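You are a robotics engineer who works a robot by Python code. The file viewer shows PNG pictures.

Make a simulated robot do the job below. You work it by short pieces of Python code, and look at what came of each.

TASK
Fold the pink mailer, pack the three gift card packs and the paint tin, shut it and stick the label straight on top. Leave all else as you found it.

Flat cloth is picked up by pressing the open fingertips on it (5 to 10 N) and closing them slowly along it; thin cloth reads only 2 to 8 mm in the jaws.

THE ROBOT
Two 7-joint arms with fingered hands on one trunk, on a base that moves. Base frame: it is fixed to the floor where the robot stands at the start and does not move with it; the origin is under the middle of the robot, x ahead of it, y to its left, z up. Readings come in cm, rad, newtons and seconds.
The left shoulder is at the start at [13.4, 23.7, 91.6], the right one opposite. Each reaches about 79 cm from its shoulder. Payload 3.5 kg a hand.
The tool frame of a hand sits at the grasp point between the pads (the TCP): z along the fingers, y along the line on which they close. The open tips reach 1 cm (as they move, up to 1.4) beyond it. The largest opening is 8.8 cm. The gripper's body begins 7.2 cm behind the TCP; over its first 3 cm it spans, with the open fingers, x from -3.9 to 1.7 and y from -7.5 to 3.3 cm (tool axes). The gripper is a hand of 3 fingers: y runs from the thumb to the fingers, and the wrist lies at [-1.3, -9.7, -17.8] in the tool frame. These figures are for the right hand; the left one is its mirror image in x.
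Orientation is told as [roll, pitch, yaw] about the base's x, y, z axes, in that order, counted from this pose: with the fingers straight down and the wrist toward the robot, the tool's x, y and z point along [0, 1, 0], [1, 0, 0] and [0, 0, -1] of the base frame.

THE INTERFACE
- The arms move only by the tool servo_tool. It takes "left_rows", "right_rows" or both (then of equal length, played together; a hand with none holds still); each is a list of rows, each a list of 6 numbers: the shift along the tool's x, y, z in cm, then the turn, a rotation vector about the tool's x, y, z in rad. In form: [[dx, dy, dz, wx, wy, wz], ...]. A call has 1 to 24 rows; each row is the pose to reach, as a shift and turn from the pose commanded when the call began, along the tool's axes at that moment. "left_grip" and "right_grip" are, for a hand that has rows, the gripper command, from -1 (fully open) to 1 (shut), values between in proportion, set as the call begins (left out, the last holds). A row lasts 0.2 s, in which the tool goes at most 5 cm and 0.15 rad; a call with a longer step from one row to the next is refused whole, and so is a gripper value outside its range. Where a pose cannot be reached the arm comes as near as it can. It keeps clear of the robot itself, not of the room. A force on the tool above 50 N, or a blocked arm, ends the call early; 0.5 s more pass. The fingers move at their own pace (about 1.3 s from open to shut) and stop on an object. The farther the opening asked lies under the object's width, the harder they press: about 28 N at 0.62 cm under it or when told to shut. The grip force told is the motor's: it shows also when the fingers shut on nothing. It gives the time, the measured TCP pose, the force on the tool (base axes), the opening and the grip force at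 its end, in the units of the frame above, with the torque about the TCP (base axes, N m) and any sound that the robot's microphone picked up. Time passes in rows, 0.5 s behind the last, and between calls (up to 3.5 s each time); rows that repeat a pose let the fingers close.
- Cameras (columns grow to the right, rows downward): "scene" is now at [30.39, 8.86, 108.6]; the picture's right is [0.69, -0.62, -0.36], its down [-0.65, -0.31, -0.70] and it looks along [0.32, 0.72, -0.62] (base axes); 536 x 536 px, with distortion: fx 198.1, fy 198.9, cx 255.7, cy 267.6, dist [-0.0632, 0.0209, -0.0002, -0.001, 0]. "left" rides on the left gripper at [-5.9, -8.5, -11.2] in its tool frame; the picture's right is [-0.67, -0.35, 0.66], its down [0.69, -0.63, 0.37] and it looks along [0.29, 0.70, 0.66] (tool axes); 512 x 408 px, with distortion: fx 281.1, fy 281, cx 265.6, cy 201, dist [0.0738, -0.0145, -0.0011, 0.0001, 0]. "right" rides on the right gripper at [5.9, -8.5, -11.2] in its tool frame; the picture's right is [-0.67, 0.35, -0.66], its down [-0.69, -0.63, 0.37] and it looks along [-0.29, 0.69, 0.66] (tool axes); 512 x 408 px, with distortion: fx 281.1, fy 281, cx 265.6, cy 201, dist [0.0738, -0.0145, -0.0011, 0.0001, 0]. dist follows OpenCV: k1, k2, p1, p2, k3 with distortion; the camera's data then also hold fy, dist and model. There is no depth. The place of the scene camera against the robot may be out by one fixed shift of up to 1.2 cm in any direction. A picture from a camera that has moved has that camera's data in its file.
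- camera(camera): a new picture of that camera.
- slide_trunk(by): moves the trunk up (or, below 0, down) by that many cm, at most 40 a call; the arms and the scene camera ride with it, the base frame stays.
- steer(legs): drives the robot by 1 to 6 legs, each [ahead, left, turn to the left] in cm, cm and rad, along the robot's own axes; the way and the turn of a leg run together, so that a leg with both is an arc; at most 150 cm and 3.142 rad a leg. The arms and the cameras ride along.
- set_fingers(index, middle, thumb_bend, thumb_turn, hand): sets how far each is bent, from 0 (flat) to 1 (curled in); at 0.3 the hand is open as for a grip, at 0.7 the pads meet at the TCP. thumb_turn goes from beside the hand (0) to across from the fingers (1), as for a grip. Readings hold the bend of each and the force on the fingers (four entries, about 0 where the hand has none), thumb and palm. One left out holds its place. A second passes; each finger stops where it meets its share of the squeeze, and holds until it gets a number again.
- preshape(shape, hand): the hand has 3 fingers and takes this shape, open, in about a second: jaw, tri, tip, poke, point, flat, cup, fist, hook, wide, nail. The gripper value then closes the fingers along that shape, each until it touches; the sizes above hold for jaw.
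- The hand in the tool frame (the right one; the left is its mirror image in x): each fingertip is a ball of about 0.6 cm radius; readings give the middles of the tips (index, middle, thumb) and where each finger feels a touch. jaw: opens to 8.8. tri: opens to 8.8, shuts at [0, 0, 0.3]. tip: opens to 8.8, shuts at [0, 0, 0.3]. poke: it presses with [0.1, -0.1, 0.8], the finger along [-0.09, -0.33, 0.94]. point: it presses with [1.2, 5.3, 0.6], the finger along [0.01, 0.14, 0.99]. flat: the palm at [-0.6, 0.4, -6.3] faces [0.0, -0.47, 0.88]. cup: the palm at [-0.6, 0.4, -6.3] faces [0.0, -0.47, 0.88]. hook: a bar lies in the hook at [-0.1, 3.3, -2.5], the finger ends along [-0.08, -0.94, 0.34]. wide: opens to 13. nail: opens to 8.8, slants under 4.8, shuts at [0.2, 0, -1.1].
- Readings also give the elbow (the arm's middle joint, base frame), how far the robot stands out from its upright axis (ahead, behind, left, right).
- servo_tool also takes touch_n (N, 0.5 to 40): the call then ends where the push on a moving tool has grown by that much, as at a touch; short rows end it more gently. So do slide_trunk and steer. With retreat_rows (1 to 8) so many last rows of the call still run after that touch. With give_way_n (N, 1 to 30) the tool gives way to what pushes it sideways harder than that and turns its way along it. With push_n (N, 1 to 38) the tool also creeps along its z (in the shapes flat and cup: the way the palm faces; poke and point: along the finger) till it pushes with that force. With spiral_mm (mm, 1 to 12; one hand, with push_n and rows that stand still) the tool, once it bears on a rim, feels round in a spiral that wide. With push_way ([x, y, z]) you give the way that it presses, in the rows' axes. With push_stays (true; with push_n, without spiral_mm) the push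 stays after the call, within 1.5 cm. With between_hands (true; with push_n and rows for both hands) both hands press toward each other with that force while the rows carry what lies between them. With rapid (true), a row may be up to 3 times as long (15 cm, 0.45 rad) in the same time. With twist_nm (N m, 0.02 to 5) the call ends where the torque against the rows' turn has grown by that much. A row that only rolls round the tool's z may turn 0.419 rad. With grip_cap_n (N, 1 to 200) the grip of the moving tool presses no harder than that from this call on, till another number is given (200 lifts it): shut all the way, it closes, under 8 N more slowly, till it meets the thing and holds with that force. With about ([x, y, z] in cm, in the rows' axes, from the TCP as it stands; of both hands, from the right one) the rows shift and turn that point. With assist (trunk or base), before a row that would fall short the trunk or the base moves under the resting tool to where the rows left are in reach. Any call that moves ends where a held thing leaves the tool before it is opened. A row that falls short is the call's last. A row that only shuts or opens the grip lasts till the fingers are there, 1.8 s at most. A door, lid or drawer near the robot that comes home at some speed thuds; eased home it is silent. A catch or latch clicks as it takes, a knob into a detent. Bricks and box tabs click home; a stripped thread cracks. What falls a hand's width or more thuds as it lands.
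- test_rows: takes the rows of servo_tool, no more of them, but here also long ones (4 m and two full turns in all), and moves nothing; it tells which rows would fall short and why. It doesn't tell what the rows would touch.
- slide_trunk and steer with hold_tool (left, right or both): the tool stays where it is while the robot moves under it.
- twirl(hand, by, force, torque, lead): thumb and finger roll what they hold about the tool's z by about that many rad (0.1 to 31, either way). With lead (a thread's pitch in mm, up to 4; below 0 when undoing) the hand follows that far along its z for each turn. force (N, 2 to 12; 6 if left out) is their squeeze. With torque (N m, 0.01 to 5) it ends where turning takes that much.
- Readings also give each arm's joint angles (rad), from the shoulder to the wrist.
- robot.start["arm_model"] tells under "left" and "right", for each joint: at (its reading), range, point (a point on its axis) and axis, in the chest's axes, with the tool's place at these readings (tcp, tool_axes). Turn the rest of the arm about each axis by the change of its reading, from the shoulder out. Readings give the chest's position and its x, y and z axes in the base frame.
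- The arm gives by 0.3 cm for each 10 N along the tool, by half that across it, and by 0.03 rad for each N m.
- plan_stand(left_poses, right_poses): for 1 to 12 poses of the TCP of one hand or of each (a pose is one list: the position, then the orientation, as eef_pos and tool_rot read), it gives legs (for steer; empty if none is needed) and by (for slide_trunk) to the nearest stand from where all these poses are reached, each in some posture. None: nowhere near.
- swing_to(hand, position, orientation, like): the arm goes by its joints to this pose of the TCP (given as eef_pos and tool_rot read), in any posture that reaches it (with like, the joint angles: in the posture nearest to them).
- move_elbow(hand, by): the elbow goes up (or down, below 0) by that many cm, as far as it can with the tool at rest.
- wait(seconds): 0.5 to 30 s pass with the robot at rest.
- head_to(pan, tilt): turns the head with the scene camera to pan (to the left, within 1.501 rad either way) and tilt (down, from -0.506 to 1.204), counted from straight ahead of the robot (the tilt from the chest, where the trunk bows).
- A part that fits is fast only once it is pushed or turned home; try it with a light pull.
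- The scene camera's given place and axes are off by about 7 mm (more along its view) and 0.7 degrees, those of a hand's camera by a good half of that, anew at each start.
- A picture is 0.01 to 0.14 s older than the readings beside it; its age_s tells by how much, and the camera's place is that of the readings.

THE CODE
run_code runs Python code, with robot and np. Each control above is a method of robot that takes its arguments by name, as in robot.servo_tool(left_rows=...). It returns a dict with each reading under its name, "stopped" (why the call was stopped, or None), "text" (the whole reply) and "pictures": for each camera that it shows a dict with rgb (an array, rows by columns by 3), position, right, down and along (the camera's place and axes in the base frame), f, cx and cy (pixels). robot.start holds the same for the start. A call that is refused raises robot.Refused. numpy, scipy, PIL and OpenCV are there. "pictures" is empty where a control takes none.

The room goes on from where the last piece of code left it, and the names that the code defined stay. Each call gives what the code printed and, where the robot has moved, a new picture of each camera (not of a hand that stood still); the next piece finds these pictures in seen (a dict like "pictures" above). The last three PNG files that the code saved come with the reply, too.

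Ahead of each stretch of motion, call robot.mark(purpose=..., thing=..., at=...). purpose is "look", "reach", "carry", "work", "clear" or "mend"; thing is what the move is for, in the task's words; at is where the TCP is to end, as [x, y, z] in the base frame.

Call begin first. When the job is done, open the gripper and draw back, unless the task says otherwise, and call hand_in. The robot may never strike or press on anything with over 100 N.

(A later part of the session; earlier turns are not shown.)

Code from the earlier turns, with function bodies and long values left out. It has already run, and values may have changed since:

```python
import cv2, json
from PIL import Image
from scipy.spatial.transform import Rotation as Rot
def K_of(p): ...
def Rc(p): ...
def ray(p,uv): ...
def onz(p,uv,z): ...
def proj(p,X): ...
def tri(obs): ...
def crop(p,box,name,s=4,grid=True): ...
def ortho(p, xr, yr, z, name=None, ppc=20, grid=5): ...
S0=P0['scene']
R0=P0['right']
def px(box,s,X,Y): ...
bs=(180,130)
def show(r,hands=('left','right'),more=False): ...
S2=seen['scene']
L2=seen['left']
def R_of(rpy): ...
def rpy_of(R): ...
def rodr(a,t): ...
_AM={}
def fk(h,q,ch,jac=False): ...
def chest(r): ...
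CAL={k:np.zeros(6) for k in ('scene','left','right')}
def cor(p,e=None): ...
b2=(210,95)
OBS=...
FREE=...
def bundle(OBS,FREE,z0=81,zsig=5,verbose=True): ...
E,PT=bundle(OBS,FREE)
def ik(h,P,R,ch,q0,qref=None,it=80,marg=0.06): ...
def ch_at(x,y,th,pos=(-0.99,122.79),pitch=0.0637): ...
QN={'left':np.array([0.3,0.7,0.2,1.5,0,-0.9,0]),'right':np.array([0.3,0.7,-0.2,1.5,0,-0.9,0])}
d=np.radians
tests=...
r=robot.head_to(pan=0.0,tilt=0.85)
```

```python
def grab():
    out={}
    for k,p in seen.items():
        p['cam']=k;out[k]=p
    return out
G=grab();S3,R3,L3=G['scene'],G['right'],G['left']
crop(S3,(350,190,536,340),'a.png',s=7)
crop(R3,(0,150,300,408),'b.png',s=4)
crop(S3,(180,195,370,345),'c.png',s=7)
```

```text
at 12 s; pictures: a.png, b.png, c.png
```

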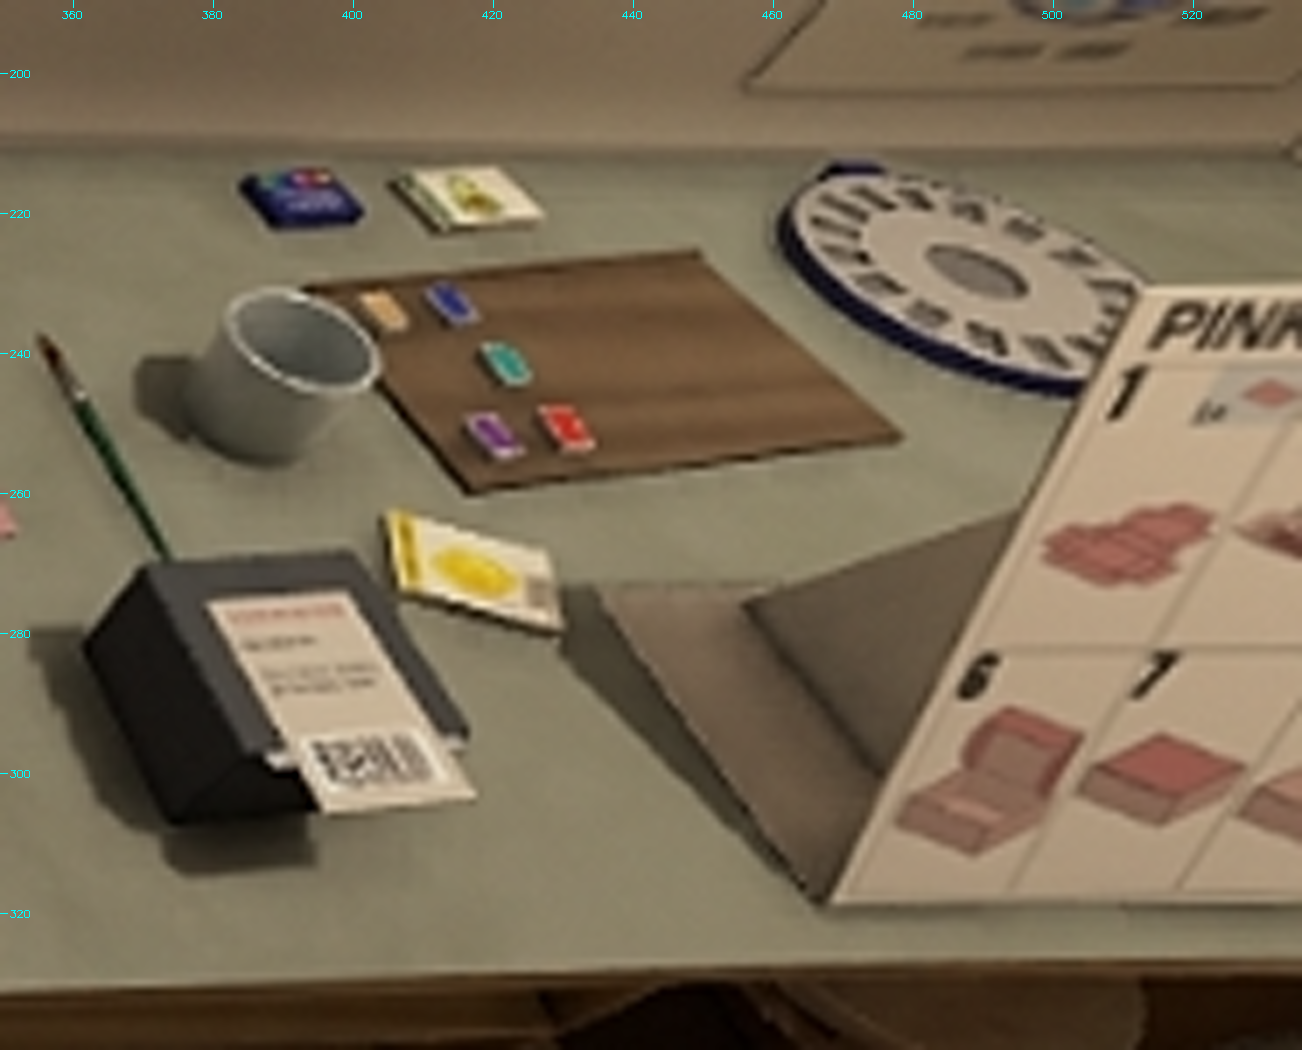

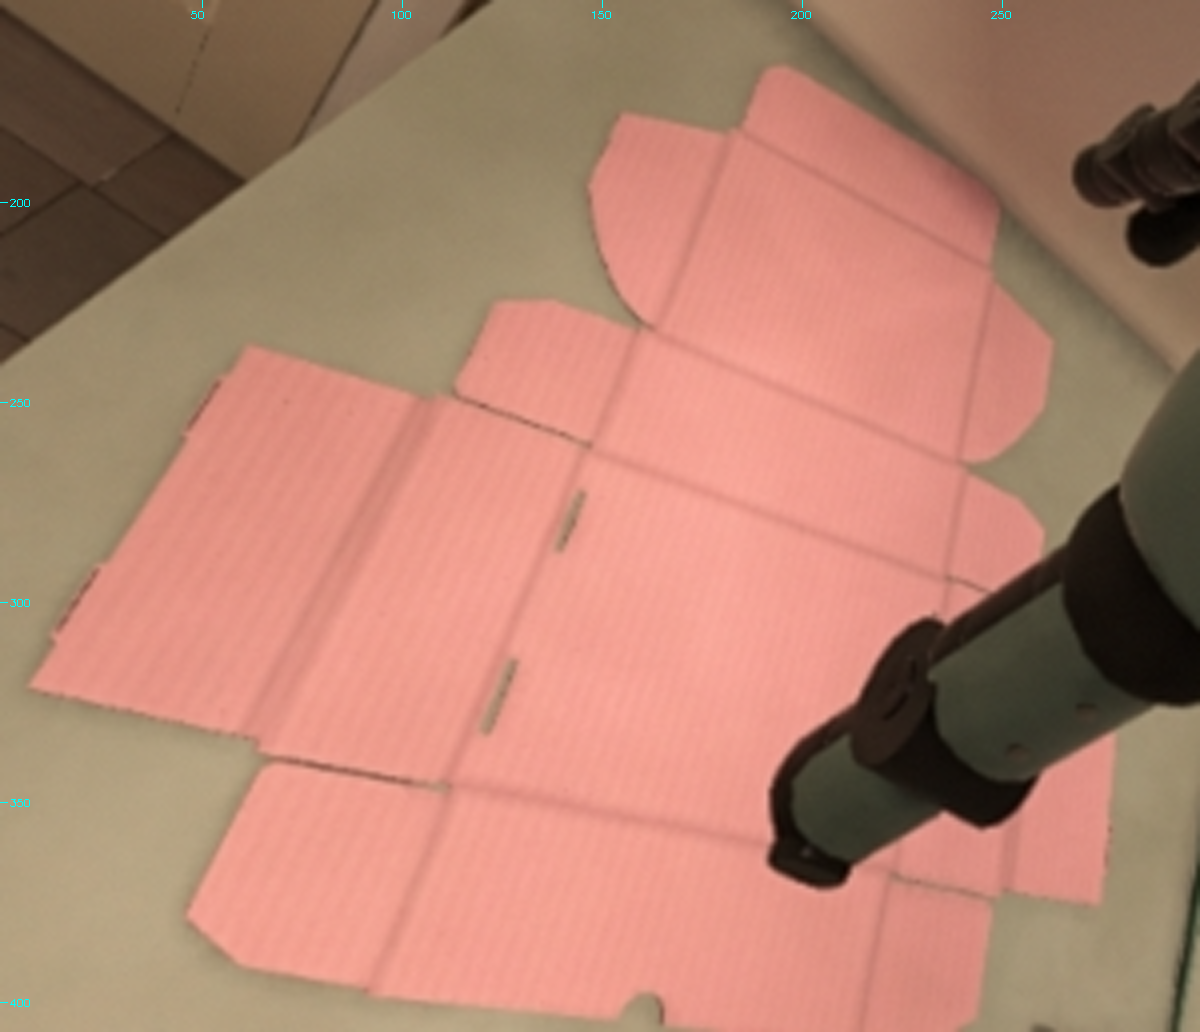

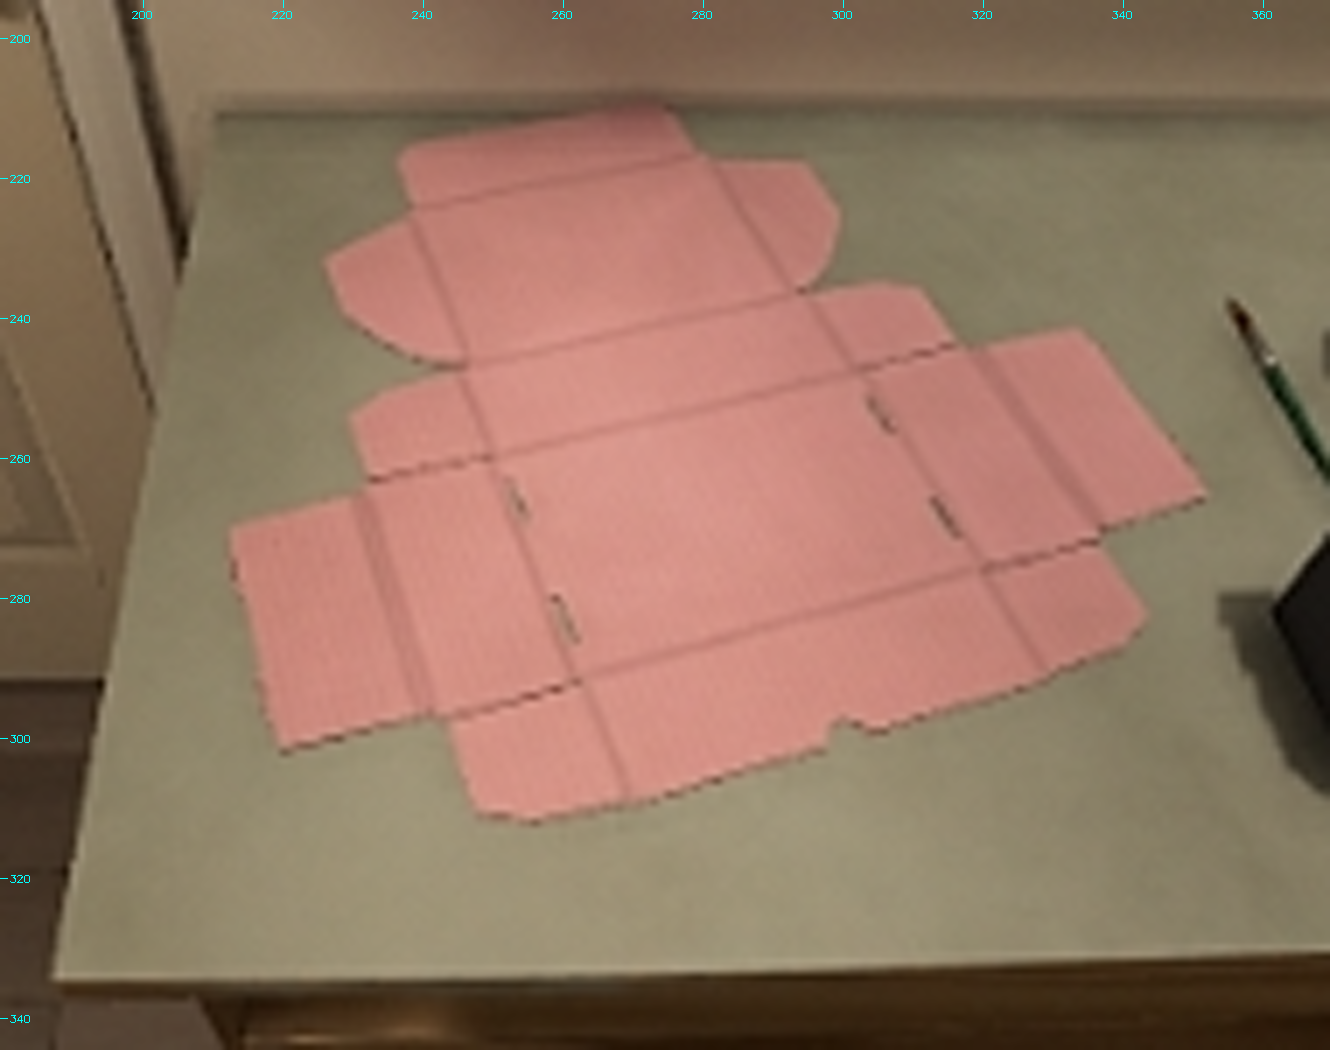

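```python
s3=(180,195);r3=(0,150)
def add(D,n,p,uv): D.setdefault(n,[]).append((p,uv))
for n,uv in dict(slot_rf=(946,517),slot_rb=(881,414),slot_lf=(566,619),slot_lb=(516,498),in_rb=(1080,327),in_rf=(1207,496),base_rf=(982,569),base_rb=(856,371),base_lf=(582,682),base_lb=(493,457),ear_rf=(1147,612),ear_rb=(922,288),dust_r=(806,161),dust_l=(324,260),ear_lf=(476,813),ear_lb=(349,414),in_lb=(229,528),in_lf=(281,751)).items(): add(OBS,n,S3,px(s3,7,*uv))
for n,uv in dict(slot_lf=(500,696),slot_lb=(571,521),base_lf=(445,789),base_lb=(591,445),base_rf=(890,875),base_rb=(945,577),in_rf=(1101,904),dust_r=(1053,340),dust_l=(623,113),ear_lf=(187,915),ear_lb=(495,301),in_lb=(248,346),in_lf=(29,687),ear_rb=(1044,530)).items(): add(OBS,n,R3,px(r3,4,*uv))
a3=(350,190)
add(FREE,'lab_fr',S3,px(a3,7,477,797));add(FREE,'lab_br',S3,px(a3,7,350,590));add(FREE,'lab_bl',S3,px(a3,7,206,600));add(FREE,'brush',S3,px(a3,7,40,335));add(FREE,'boardBL',S3,px(a3,7,830,905));add(FREE,'boardTL',S3,px(a3,7,1143,287))
OBS['in_rf']=[o for o in OBS['in_rf'] if o[0] is not R0]
E,PT=bundle(OBS,FREE);CAL.update(E)
```

```text
{'scene': array([ 0.885,  0.809, -0.051,  0.001,  0.009, -0.011]), 'left': array([-0.023, -0.057, -0.838, -0.001,  0.005, -0.   ]), 'right': array([ 0.092,  0.121, -0.296, -0.001,  0.001, -0.002])}
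slot_rf [73.603 45.703 80.248] [(0.1, 0.1), (-0.0, -0.2), (0.2, 0.2), (-0.4, 0.0)]
slot_rb [81.261 48.218 80.248] [(0.0, -0.4), (-0.0, -0.1), (0.2, 0.4), (0.1, 0.2), (-0.5, 0.0)]
slot_lf [66.706 67.026 80.248] [(0.2, 0.2), (0.4, -0.1), (-0.1, 0.0), (-0.2, -0.2)]
slot_lb [74.465 69.519 80.248] [(0.1, -0.1), (0.3, -0.1), (0.3, 0.6), (-0.2, -0.4)]
in_rb [88.865 34.149 80.248] [(0.2, 0.0), (0.3, 0.1), (0.2, 0.2), (0.1, -0.3), (-0.3, -0.1)]
in_rf [75.437 29.78  80.248] [(0.0, -0.3), (-0.3, 0.5), (-0.0, 0.0), (0.2, -0.4), (-0.0, 0.1)]
base_rf [70.057 44.089 80.248] [(-0.4, 0.2), (0.2, -0.5), (-0.9, 0.1), (0.3, -0.0), (0.4, -0.1)]
base_rb [84.924 48.922 80.248] [(-0.5, 0.1), (-0.2, 0.4), (-0.0, 0.3), (0.1, -0.3), (0.4, 0.2)]
base_lf [62.846 66.414 80.248] [(0.0, 0.5), (1.1, 0.2), (-0.5, 0.2), (0.2, 0.0)]
ear_rf [67.114 35.726 80.248] [(0.0, -0.2), (-0.1, 0.1), (-0.0, -0.3), (0.1, 0.3)]
ear_rb [92.163 43.772 80.248] [(0.1, -0.3), (0.1, 0.5), (-0.3, -0.0), (0.6, 0.1), (-0.4, -0.0), (0.2, -0.1)]
dust_r [104.848  49.565  80.248] [(-0.3, -0.3), (0.0, 0.2), (-0.1, 0.0), (-0.0, -0.1), (-0.2, 0.0), (0.1, 0.1)]
ear_lf [55.748 71.419 80.248] [(0.0, -0.7), (-0.2, -0.2), (0.2, -0.2), (-0.3, 0.0)]
front_r [63.321 42.054 80.248] [(-0.3, -0.0), (0.1, 0.2), (0.3, 0.3)]
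base_lb [77.936 71.069 80.248] [(-0.2, -0.4), (0.0, 0.2)]
dust_l [94.427 82.058 80.248] [(0.2, -0.4), (-0.2, 0.0)]
ear_lb [80.807 79.504 80.248] [(-0.1, 0.2), (0.1, -0.0)]
in_lb [72.451 85.362 80.248] [(0.1, 0.2), (0.0, -0.1)]
in_lf [59.052 81.071 80.248] [(0.1, -0.4), (-0.1, 0.0)]
brush [91.217 23.502 80.613] [(-0.2, 0.1), (-0.1, 0.3), (-0.0, -0.5), (0.0, -0.4), (0.1, -0.2)]
lab_fr [54.296 17.903 87.705] [(-0.0, 0.1), (-0.2, -0.1), (0.3, 0.2), (0.1, -0.1)]
lab_br [65.547 18.9   87.799] [(0.0, -0.1), (0.2, 0.1), (-0.3, -0.0), (-0.2, 0.2)]
lab_bl [65.009 26.47  87.693] [(0.1, 0.1), (-0.1, -0.0), (0.2, -0.1), (0.1, 0.1)]
lem1 [76.153  7.322 81.315] [(-0.1, 0.0), (0.4, 0.2), (-0.2, -0.1), (-0.0, -0.2)]
lem2 [70.535  9.319 81.432] [(0.1, -0.1), (-0.2, 0.3), (-0.0, -0.2), (-0.1, -0.2)]
lem3 [73.329 -0.824 81.075] [(0.2, 0.4), (-0.3, -0.5), (-0.1, -0.1)]
lem4 [67.842  1.174 81.127] [(0.2, 0.2), (-0.6, -0.4), (0.3, -0.2)]
boardTL [ 67.114  -3.452 106.58 ] [(-0.1, -0.0), (0.5, 0.6), (0.1, -0.2), (0.0, -0.0)]
boardBL [51.899 -3.609 80.96 ] [(-0.1, -0.0), (-0.1, 0.4), (0.4, 0.1), (-0.0, -0.1)]
boardTR [ 67.718 -45.226 106.599] [(0.0, -0.0), (-0.0, 0.1), (0.1, -0.0)]
at 12 s; pictures: none, as the robot has not moved
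```

```python
def planeview(p,O,e1,e2,ar,brg,name=None,ppc=20,grid=2):
    # picture up = +e1, picture left = +e2
    xs=np.arange(ar[1],ar[0],-1/ppc);ys=np.arange(brg[1],brg[0],-1/ppc)
    X,Y=np.meshgrid(xs,ys,indexing='ij')
    P=np.array(O)+X.reshape(-1,1)*np.array(e1)+Y.reshape(-1,1)*np.array(e2)
    c=(P-p['position'])@Rc(p); n=c[:,:2]/np.maximum(c[:,2:],1e-3)
    k1,k2,p1,p2,k3=p['dist'];x,y=n[:,0],n[:,1];r2=x*x+y*y;f=1+k1*r2+k2*r2*r2
    u=(x*f+2*p1*x*y+p2*(r2+2*x*x))*p['f']+p['cx'];v=(y*f+p1*(r2+2*y*y)+2*p2*x*y)*p['fy']+p['cy']
    bad=(c[:,2]<1)|(r2>4.5);u[bad]=-9;v[bad]=-9
    im=cv2.remap(p['rgb'],u.reshape(X.shape).astype('f4'),v.reshape(X.shape).astype('f4'),cv2.INTER_CUBIC)
    if grid:
        for x in np.arange(np.ceil(ar[0]/grid)*grid,ar[1],grid):
            r=int(round((ar[1]-x)*ppc));cv2.line(im,(0,r),(12,r),(0,255,255),1);cv2.putText(im,'%g'%x,(14,r+4),0,.4,(0,255,255),1)
            for y in np.arange(np.ceil(brg[0]/grid)*grid,brg[1],grid):
                cv2.circle(im,(int(round((brg[1]-y)*ppc)),r),1,(0,0,255),-1)
        for y in np.arange(np.ceil(brg[0]/grid)*grid,brg[1],grid):
            cc=int(round((brg[1]-y)*ppc));cv2.line(im,(cc,0),(cc,12),(0,255,255),1);cv2.putText(im,'%g'%y,(cc-8,24),0,.4,(0,255,255),1)
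    if name: Image.fromarray(im).save(name)
    return im
ev=(PT['in_lb']+PT['in_lf']-PT['in_rb']-PT['in_rf']);ev/=np.linalg.norm(ev);eu=np.array([ev[1],-ev[0],0])
C0=(PT['slot_rf']+PT['slot_rb']+PT['slot_lf']+PT['slot_lb'])/4
print(C0,np.degrees(np.arctan2(eu[1],eu[0])))
for n in OBS: print(n,(PT[n]-C0)@eu,(PT[n]-C0)@ev)
planeview(cor(R3),C0,eu,ev,(-17,38),(-6,29),'a.png',ppc=24);
planeview(cor(L2),C0,eu,ev,(-17,38),(-29,6),'b.png',ppc=24);
```

```text
[74.009 57.617 80.248] 17.743074535164578
slot_rf -4.017279454526118 -11.222753102328106
slot_rb 4.043037318584209 -11.16196534708493
slot_lf -4.087328284920471 11.18735206106583
slot_lb 4.061570420862358 11.197366388347227
in_rb 6.997490037999657 -26.879039173015887
in_rf -7.123096532868755 -26.947666627939757
base_rf -7.886422044189116 -11.679549056188906
base_rb 7.746882493358381 -11.607224351079896
base_lf -7.950491801674448 11.780484370304663
ear_rf -13.237270364584703 -18.74796722567746
ear_rb 13.071486314171706 -18.718492033951435
dust_r 26.918958145090116 -17.067363708179382
ear_lf -13.185747573015716 18.711242719323124
front_r -14.921920401030402 -11.565617167790693
base_lb 7.840335790011643 11.615720746950881
dust_l 26.89530515828503 17.05656361250257
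ear_lb 13.145415440461083 18.774838399171028
in_lb 6.972094989439098 26.900492908010463
in_lf -7.097701484308204 26.89695855138027
at 12 s; pictures: a.png, b.png
```

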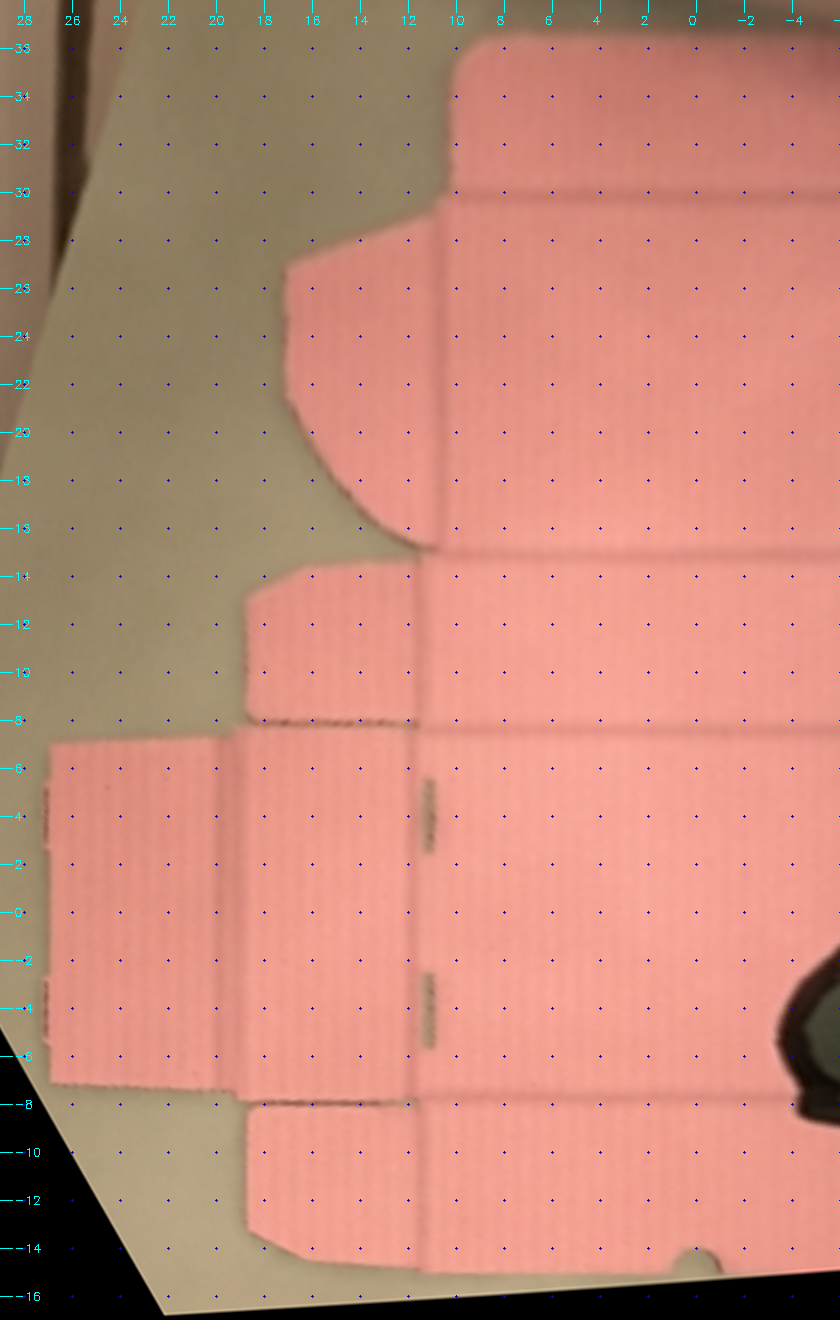

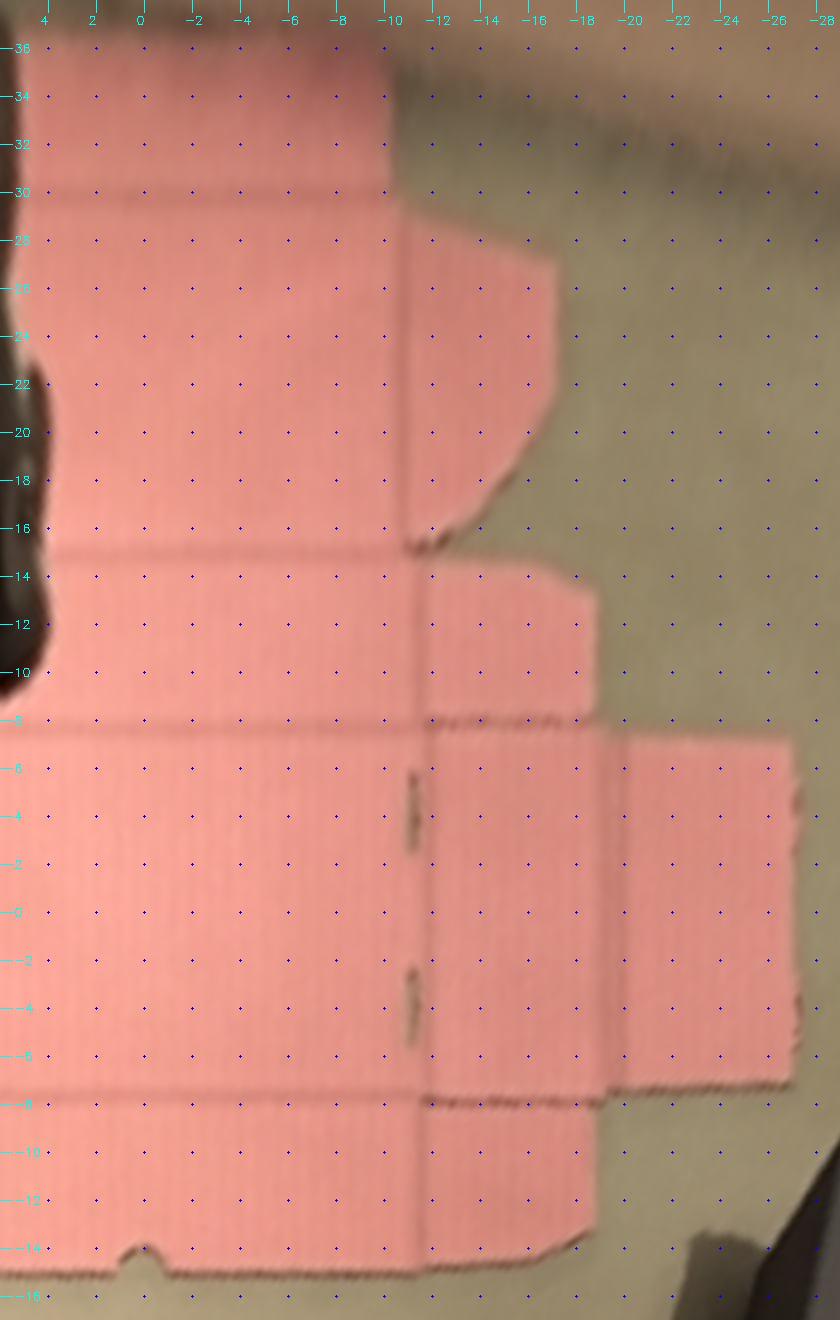

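```python
from scipy.spatial.transform import Slerp
ST={'r':r}
def pose(h,r=None):
    r=r or ST['r'];return np.array(r[h+'_eef_pos'],float),R_of(r[h+'_tool_rot'])
def RD(ro,pi,ya): return R_of(np.radians([ro,pi,ya]))
def sample(start,wps,v=4.0,w=0.12,n=None,ease=True,smooth=0):
    ps=[start[0]]+[np.array(p,float) for p,_ in wps];Rs=[start[1]]
    for _,R in wps: Rs.append(Rs[-1] if R is None else R)
    rot=Rot.from_matrix(np.array(Rs))
    c=[0]
    for i in range(len(wps)):
        c.append(c[-1]+max(np.linalg.norm(ps[i+1]-ps[i])/v,(rot[i+1]*rot[i].inv()).magnitude()/w,1e-4))
    c=np.array(c)
    if n is None: n=max(1,int(np.ceil(c[-1]*(1.0 if not ease or c[-1]<3 else 1.0)+(1 if ease and c[-1]>=3 else 0))))
    if ease and n>=4:
        wts=np.ones(n);wts[0]=wts[-1]=0.5;s=np.cumsum(wts)/wts.sum()*c[-1]
    else: s=np.arange(1,n+1)/n*c[-1]
    s=np.minimum(s,c[-1])
    P=np.array([np.interp(s,c,np.array(ps)[:,k]) for k in range(3)]).T
    for _ in range(smooth):
        Q=np.vstack([ps[0],P]);P[:-1]=0.25*Q[:-2]+0.5*Q[1:-1]+0.25*Q[2:]
    return [(p,R) for p,R in zip(P,Slerp(c,rot)(s).as_matrix())]
def torows(start,poses):
    P0_,R0_=start
    return [[float(x) for x in np.r_[R0_.T@(p-P0_),Rot.from_matrix(R0_.T@R).as_rotvec()]] for p,R in poses]
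def plan(left=None,right=None,hold=0,n=None,**kw):
    W={h:w_ for h,w_ in (('left',left),('right',right)) if w_ is not None}
    n=n or max(len(sample(pose(h),W[h],**kw)) for h in W)
    out={}
    for h in W:
        ps=sample(pose(h),W[h],n=n,**kw);out[h]=ps+[ps[-1]]*hold
    return out
def run(pl,quiet=False,**kw):
    n=len(next(iter(pl.values())));k=int(np.ceil(n/24));m=int(np.ceil(n/k))
    st={h:pose(h) for h in pl}
    for i in range(0,n,m):
        a={h+'_rows':torows(st[h],pl[h][i:i+m]) for h in pl}
        r=robot.servo_tool(**a,**kw);ST['r']=r
        st={h:pl[h][min(i+m,n)-1] for h in pl}
        if r['stopped']: break
    if not quiet:
        show(r,hands=tuple(pl),more=True)
        for h in pl: print('   miss',h,pose(h)[0]-pl[h][-1][0],round(np.degrees(Rot.from_matrix(pose(h)[1]@pl[h][-1][1].T).magnitude()),1))
    return r
def test(pl):
    n=len(next(iter(pl.values())));idx=np.unique(np.linspace(0,n-1,min(n,24)).round().astype(int))
    t=robot.test_rows(**{h+'_rows':torows(pose(h),[pl[h][i] for i in idx]) for h in pl});print(n,'rows:',t['text']);return t
def do(f,**kw):
    r=getattr(robot,f)(**kw);ST['r']=r;return r
robot.mark(purpose='reach',thing='pink mailer',at=[73.5,55.5,88])
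r=do('slide_trunk',by=-9)
show(r,more=True);print({k:r[k] for k in ('robot x, y, heading','stands out','chest position','chest axes')})
ch=chest(r)
for h,P,rp in [('right',(74.5,55.5,81),(0,0,80)),('right',(74.5,55.5,90),(0,0,80)),('right',(53,75,81),(0,0,64)),('left',(41,82,79),(0,-60,-30)),('left',(78,92,79),(0,-50,-45))]:
    q,ep,er,pts=ik(h,np.array(P,float),RD(*rp),ch,QN[h],QN[h]);print(h,P,rp,q.round(2),round(ep,1),round(er,2),'elb',pts[3].round(0),'wr',pts[5].round(0),round(np.linalg.norm(pts[5]-pts[1]),1))
```

```text
t 13.4 stopped None
left pos [46.57, 117.41, 114.78] rot [-0.003, -0.005, -0.006] F [-0.2, -0.4, 0.2] open 8.75 gf 0.0 ff [0.0, 0.0, 0.0, 0.1, 0.0, 0.1]
   q [-0.826, 1.428, 1.592, 2.079, 2.347, -1.805, 0.834] elbow [13.31, 123.39, 116.79] tips [[-0.5, 4.84, 0.21], [0.97, 5.02, 0.3], [-0.04, -5.06, 0.12]] T [-0.03, 0.0, 0.0]
right pos [62.16, 74.37, 119.95] rot [0.001, 0.004, -0.006] F [0.0, 0.3, -0.8] open 8.76 gf 0.0 ff [0.1, 0.0, 0.0, 0.1, 0.0, 0.0]
   q [2.541, 0.7, -1.66, 1.632, -1.836, 1.593, -2.182] elbow [43.25, 45.72, 138.83] tips [[0.53, 4.9, 0.29], [-0.84, 4.99, 0.35], [0.01, -5.0, 0.11]] T [-0.03, 0.01, 0.0]
{'robot x, y, heading': [15.81, 70.56, -0.004], 'stands out': [52.7, 23.6, 59.8, 30.6], 'chest position': [17.7, 70.74, 113.55], 'chest axes': [[0.9878, -0.0066, -0.1554], [0.0064, 1.0, -0.0016], [0.1554, 0.0006, 0.9879]]}
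right (74.5, 55.5, 81) (0, 0, 80) [ 0.92  0.32 -0.09  1.08  1.58 -1.88 -0.54] 0.0 0.0 elb [46. 42. 95.] wr [74. 46. 99.] 53.3
right (74.5, 55.5, 90) (0, 0, 80) [ 1.03  0.49 -0.24  1.22  1.85 -1.95 -0.29] 0.0 0.0 elb [48. 38. 99.] wr [ 74.  46. 108.] 51.4
right (53, 75, 81) (0, 0, 64) [ 0.56  0.2  -0.7   2.    1.07 -1.77  0.49] 0.0 0.0 elb [36. 44. 86.] wr [50. 66. 99.] 36.6
left (41, 82, 79) (0, -60, -30) [-0.61  0.48 -0.52  2.1  -0.12  0.57 -0.15] 0.0 0.0 elb [  2. 106.  92.] wr [24. 93. 80.] 34.2
left (78, 92, 79) (0, -50, -45) [ 0.68  0.78 -0.75  1.08 -0.21  0.67  0.77] 0.0 0.0 elb [ 39. 112.  95.] wr [ 65. 107.  83.] 53.3
at 13 s; pictures: scene, right, left
```

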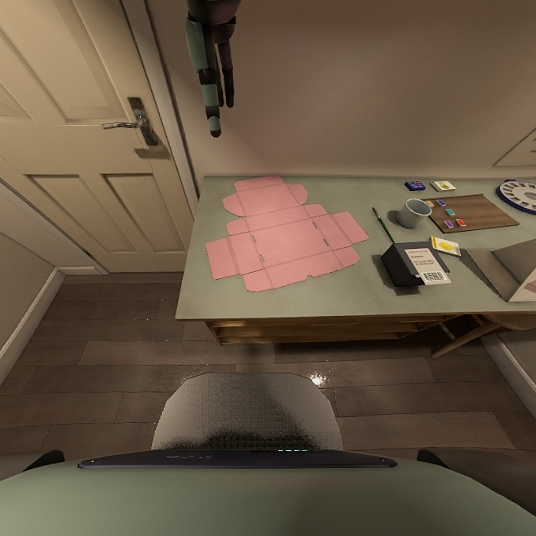

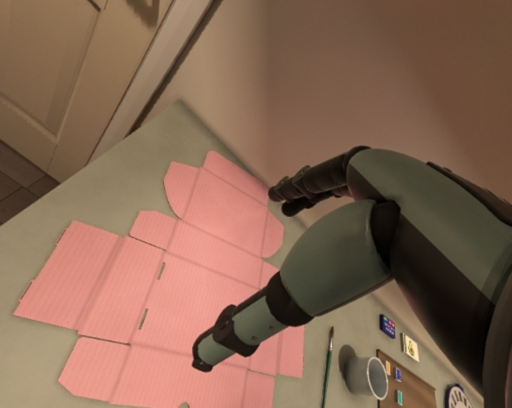

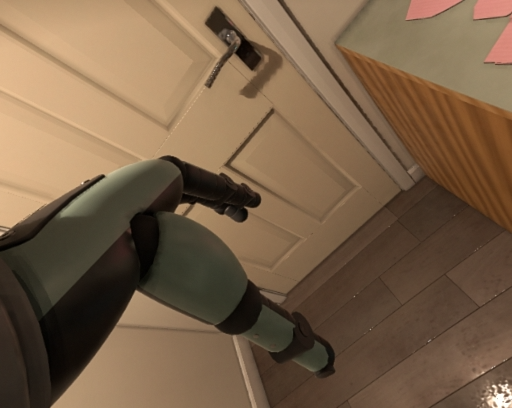

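```python
qr,ep,er,pts=ik('right',np.array([74.3,55.7,92.]),RD(0,0,80),ch,[1.2,0.8,-0.6,1.25,1.9,-1.8,-0.1],[1.2,0.8,-0.7,1.25,1.9,-1.8,-0.1]);print(qr,ep,er,pts[3])
q0=np.array(r['right_joint angles'])
for s in np.linspace(0,1,11):
    P,R,pts=fk('right',q0+(qr-q0)*s,ch);print(round(s,1),P.round(0),'elb',pts[3].round(0),'wr',pts[5].round(0))
test(plan(right=[((74.3,55.7,92),RD(0,0,80))]));
```

```text
[ 1.131  0.693 -0.56   1.253  2.031 -1.702 -0.323] 3.8263897345803626e-14 2.537141867628346e-16 [ 48.48   34.137 103.36 ]
0.0 [ 62.  74. 120.] elb [ 43.  46. 139.] wr [ 52.  73. 138.]
0.1 [ 58.  82. 119.] elb [ 46.  45. 136.] wr [ 55.  72. 137.]
0.2 [ 56.  87. 123.] elb [ 48.  44. 133.] wr [ 57.  71. 135.]
0.3 [ 58.  90. 130.] elb [ 50.  43. 129.] wr [ 60.  70. 134.]
0.4 [ 65.  87. 136.] elb [ 51.  42. 126.] wr [ 63.  68. 132.]
0.5 [ 75.  81. 137.] elb [ 52.  41. 122.] wr [ 65.  65. 129.]
0.6 [ 84.  73. 131.] elb [ 53.  40. 118.] wr [ 68.  62. 126.]
0.7 [ 89.  66. 120.] elb [ 52.  38. 114.] wr [ 70.  59. 123.]
0.8 [ 88.  61. 108.] elb [ 52.  37. 110.] wr [ 72.  55. 119.]
0.9 [82. 58. 98.] elb [ 50.  35. 107.] wr [ 73.  51. 115.]
1.0 [74. 56. 92.] elb [ 48.  34. 103.] wr [ 74.  46. 110.]
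13 rows: right hand would fall short: row 8, 9, 10, 11, 12, 13 (row 8: joint 7 at its end (1 is at the shoulder); short by 1.2 cm and 0.052 rad; another posture of the arm reaches the last pose; with assist the robot looks for a place from which the rows are in reach)
right fingertips at the last pose, as now bent (base frame): [[74.7, 60.6, 91.8], [76.1, 60.4, 91.7], [73.4, 50.7, 91.9]]
at 13 s; pictures: scene
```

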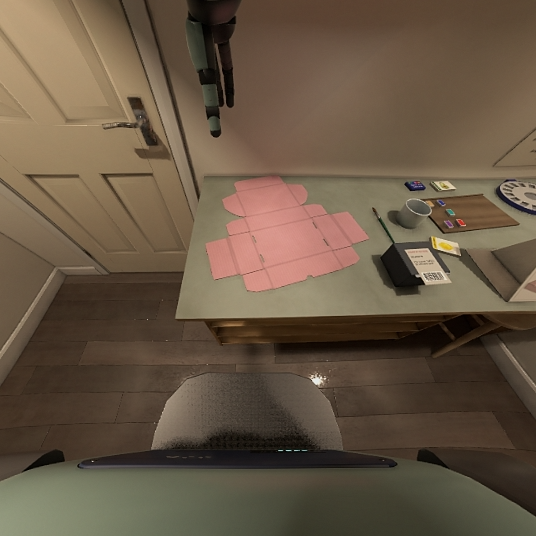

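```python
robot.mark(purpose='reach',thing='pink mailer',at=[74.3,55.7,88])
try:
    r=do('swing_to',hand='right',position=[74.3,55.7,88],orientation=[0,0,float(np.radians(80))],like=[float(x) for x in qr])
    show(r,more=True)
except robot.Refused as e: print('refused',e)
```

```text
t 17.9 stopped None
left pos [46.7, 117.37, 114.63] rot [-0.003, -0.001, -0.006] F [-0.6, 0.3, -0.3] open 8.75 gf 0.1 ff [0.1, 0.0, 0.0, 0.1, 0.0, 0.0]
   q [-0.829, 1.426, 1.588, 2.077, 2.344, -1.798, 0.827] elbow [13.01, 123.97, 117.0] tips [[-0.5, 4.84, 0.21], [0.97, 5.02, 0.3], [-0.04, -5.06, 0.12]] T [-0.01, 0.0, 0.0]
right pos [74.37, 55.72, 87.99] rot [-0.001, 0.002, 1.396] F [-0.5, -0.1, -0.6] open 8.79 gf 0.1 ff [0.0, 0.1, 0.1, 0.1, 0.0, 0.0]
   q [1.072, 0.675, -0.581, 1.246, 1.974, -1.623, -0.396] elbow [47.8, 34.02, 102.02] tips [[0.53, 4.9, 0.29], [-0.84, 4.99, 0.35], [0.01, -5.0, 0.11]] T [-0.01, -0.02, 0.01]
at 18 s; pictures: scene, right
```

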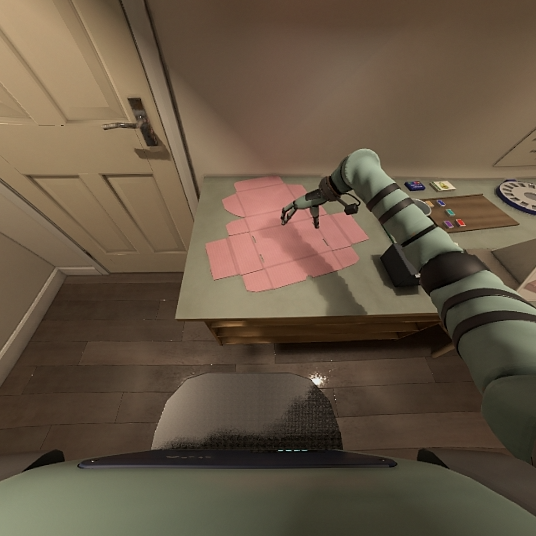

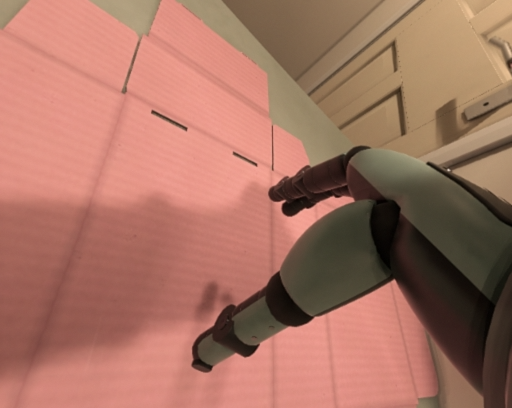

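```python
G=grab();S4,R4=G['scene'],G['right']
crop(S4,(265,140,395,250),'a.png',s=8)
P,R=pose('right')
robot.mark(purpose='reach',thing='pink mailer',at=[74.3,55.7,81])
pl={'right':[(np.array([74.3,55.7,z]),RD(0,0,80)) for z in (86,84,82.6,82.0,81.6,81.3,81.0,80.7,80.4,80.1)]}
r=run(pl,touch_n=3)
print(r['text'])
```

```text
t 21.6 stopped stopped in row 8 (right hand): the force on the tool changed by as much as was asked; the commanded pose now lies on the row's line, as far along as the tool got
right pos [74.25, 55.82, 81.27] rot [0.001, 0.0, 1.396] F [0.7, 1.2, 0.5] open 8.79 gf 0.0 ff [0.1, 0.4, 0.0, 0.0, 0.1, 0.1]
   q [0.993, 0.599, -0.581, 1.143, 1.876, -1.522, -0.559] elbow [47.11, 35.31, 98.93] tips [[0.53, 4.9, 0.29], [-0.84, 4.99, 0.35], [0.01, -5.0, 0.11]] T [0.02, -0.06, -0.01]
  | right joints allow a turn about the tool's z of: [3.142, -0.698] | stopped in row 8 (right hand): the force on the tool changed by as much as was asked; the commanded pose now lies on the row's line, as far along as the tool got
   miss right [-0.05  0.12  1.17] 0.1
t: 21.6
left_eef_pos: [46.73, 117.38, 114.62]
left_tool_rot: [-0.003, -0.001, -0.006]
left_force: [0.8, -0.2, 0.3]
left_wrist_torque: [0.03, 0.01, 0.01]
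left_opening: 8.75
left_grasp_force: 0.0
left_shape: jaw
left_bend: [0.3, 0.3, 0.3, 0.97]
left_finger forces: [0.0, 0.0, 0.0, 0.1, 0.0, 0.0]
left_fingertips: [[-0.5, 4.84, 0.21], [0.97, 5.02, 0.3], [-0.04, -5.06, 0.12]]
left_joint angles: [-0.829, 1.428, 1.588, 2.077, 2.344, -1.798, 0.827]
left_elbow: [13.1, 123.61, 116.9]
right_eef_pos: [74.25, 55.82, 81.27]
right_tool_rot: [0.001, 0.0, 1.396]
right_force: [0.7, 1.2, 0.5]
right_wrist_torque: [0.02, -0.06, -0.01]
right_opening: 8.79
right_grasp_force: 0.0
right_shape: jaw
right_bend: [0.3, 0.3, 0.3, 0.97]
right_finger forces: [0.1, 0.4, 0.0, 0.0, 0.1, 0.1]
right_fingertips: [[0.53, 4.9, 0.29], [-0.84, 4.99, 0.35], [0.01, -5.0, 0.11]]
right_touch: [-, [-0.78, 5.31, 1.0], -]
right_joint angles: [0.993, 0.599, -0.581, 1.143, 1.876, -1.522, -0.559]
right_elbow: [47.11, 35.31, 98.93]
right joints allow a turn about the tool's z of: [3.142, -0.698]
trunk travel left (down, up): [-21.4, 24.1]
robot x, y, heading: [15.8, 70.56, -0.004]
stands out: [63.7, 23.6, 59.7, 42.5]
chest position: [17.69, 70.57, 113.56]
chest axes: [[0.9877, -0.0064, -0.156], [0.0064, 1.0, -0.001], [0.156, 0.0, 0.9878]]
head pan, tilt: [-0.002, 0.848]
stopped in row 8 (right hand): the force on the tool changed by as much as was asked; the commanded pose now lies on the row's line, as far along as the tool got
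at 22 s; pictures: scene, right, a.png
```

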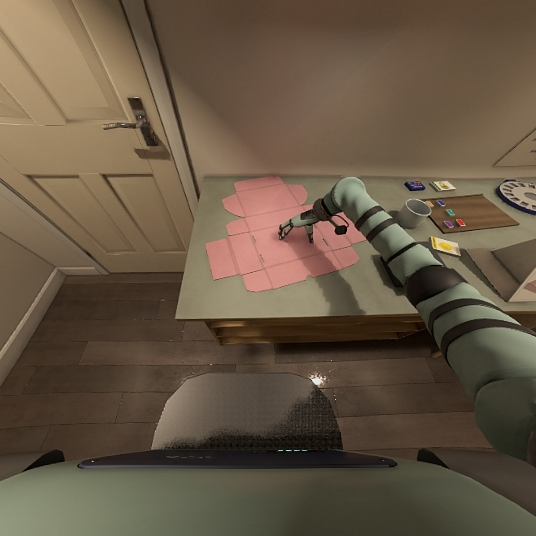

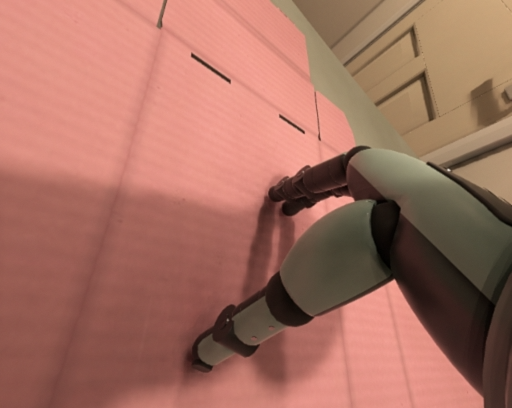

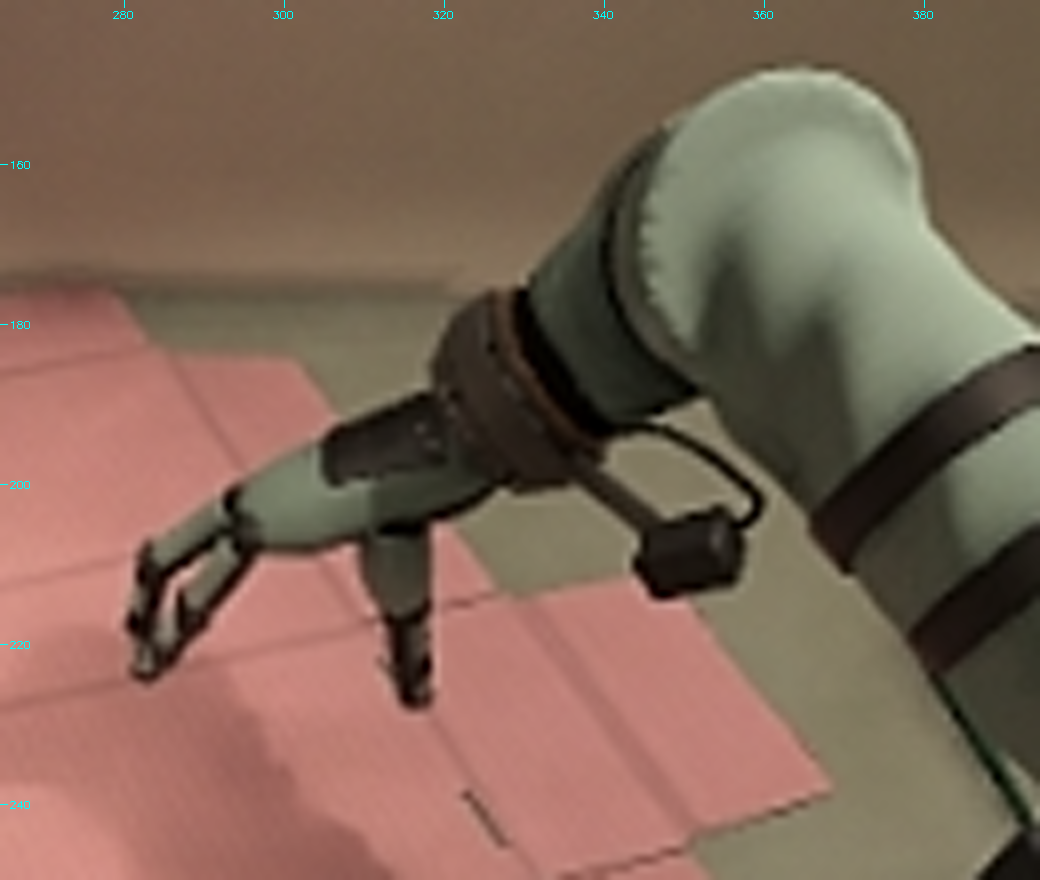

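```python
ZB=80.27
print('corner',onz(cor(S3),[px(s3,7,52,978),px(s3,7,1330,952),px(s3,7,215,118)],80.12))
print('left edge',onz(cor(R3),[px(r3,4,0,364),px(r3,4,245,183),px(r3,4,490,2)],80.12))
def Rz(a): return Rot.from_euler('z',a,degrees=True).as_matrix()
P,R=pose('right')
Ct=np.array([52.4,77.2,C0[2]]);dy=1.2-17.74
wps=[]
for s in np.linspace(0.1,1,10):
    Q=Rz(dy*s);wps.append((C0+(Ct-C0)*s+Q@(P-C0),Q@RD(0,-1.2,80)))
wps=[(P,RD(0,-1.2,80))]+wps
pl=plan(right=wps[1:],v=2.0)
pl['right']=[wps[0]]*3+pl['right']
test(pl)
robot.mark(purpose='work',thing='pink mailer',at=[float(x) for x in wps[-1][0]])
r=run(pl,push_n=6,push_stays=True)
```

```text
corner [[ 47.622  90.138  80.12 ]
 [ 48.623  32.061  80.12 ]
 [109.234  91.304  80.12 ]]
left edge [[66.938 90.553 80.12 ]
 [78.047 90.835 80.12 ]
 [94.23  91.118 80.12 ]]
19 rows: every row is in reach
right fingertips at the last pose, as now bent (base frame): [[53.8, 79.9, 81.2], [55.1, 79.3, 81.1], [49.9, 70.8, 81.1]]
t 25.9 stopped None
right pos [52.15, 75.43, 80.78] rot [-0.004, -0.029, 1.106] F [0.7, -1.5, 4.9] open 8.2 gf 0.1 ff [0.1, 3.2, 0.0, 0.1, 1.4, 0.0]
   q [0.716, 0.4, -0.925, 2.051, 1.031, -1.532, 0.675] elbow [40.45, 39.25, 90.05] tips [[0.53, 4.9, 0.29], [-0.99, 5.01, 0.24], [-0.12, -5.0, 0.14]] T [0.08, -0.05, -0.02]
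  | right joints allow a turn about the tool's z of: [1.222, -4.712]
   miss right [ 0.03   0.021 -0.49 ] 0.5
at 26 s; pictures: scene, right
```

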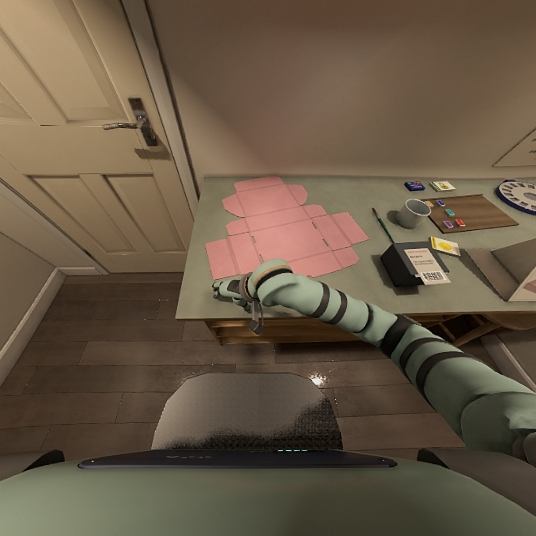

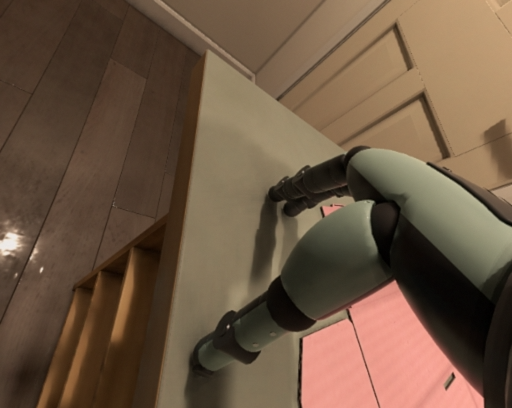

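```python
G=grab();S5,R5=G['scene'],G['right']
a=planeview(cor(S4),C0,eu,ev,(-20,40),(-30,30),None,ppc=10,grid=5);b=planeview(cor(S5),C0,eu,ev,(-20,40),(-30,30),None,ppc=10,grid=5)
Image.fromarray(np.hstack([a,b])).save('a.png')
crop(R5,(270,190,512,408),'b.png',s=5)
planeview(cor(R5),C0,eu,ev,(-18,15),(-5,30),'c.png',ppc=28);
print(r['text'])
```

```text
t: 25.9
left_eef_pos: [46.69, 117.35, 114.64]
left_tool_rot: [-0.003, -0.001, -0.006]
left_force: [-0.3, 0.0, -0.6]
left_wrist_torque: [-0.01, 0.0, 0.01]
left_opening: 8.75
left_grasp_force: 0.0
left_shape: jaw
left_bend: [0.3, 0.3, 0.3, 0.97]
left_finger forces: [0.1, 0.0, 0.1, 0.1, 0.0, 0.0]
left_fingertips: [[-0.5, 4.84, 0.21], [0.97, 5.02, 0.3], [-0.04, -5.06, 0.12]]
left_joint angles: [-0.831, 1.429, 1.587, 2.077, 2.342, -1.796, 0.829]
left_elbow: [13.1, 123.86, 117.01]
right_eef_pos: [52.15, 75.43, 80.78]
right_tool_rot: [-0.004, -0.029, 1.106]
right_force: [0.7, -1.5, 4.9]
right_still pressing with: 6
right_wrist_torque: [0.08, -0.05, -0.02]
right_opening: 8.2
right_grasp_force: 0.1
right_shape: jaw
right_bend: [0.3, 0.3, 0.35, 0.98]
right_finger forces: [0.1, 3.2, 0.0, 0.1, 1.4, 0.0]
right_fingertips: [[0.53, 4.9, 0.29], [-0.99, 5.01, 0.24], [-0.12, -5.0, 0.14]]
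right_touch: [-, [-0.84, 5.35, 0.9], [-0.08, -5.14, 0.61]]
right_joint angles: [0.716, 0.4, -0.925, 2.051, 1.031, -1.532, 0.675]
right_elbow: [40.45, 39.25, 90.05]
right joints allow a turn about the tool's z of: [1.222, -4.712]
trunk travel left (down, up): [-21.4, 24.1]
robot x, y, heading: [15.8, 70.56, -0.004]
stands out: [40.6, 23.6, 59.7, 37.3]
chest position: [17.7, 70.74, 113.62]
chest axes: [[0.9879, -0.0065, -0.1548], [0.0064, 1.0, -0.0012], [0.1548, 0.0002, 0.9879]]
head pan, tilt: [-0.002, 0.848]
at 26 s; pictures: a.png, b.png, c.png
```

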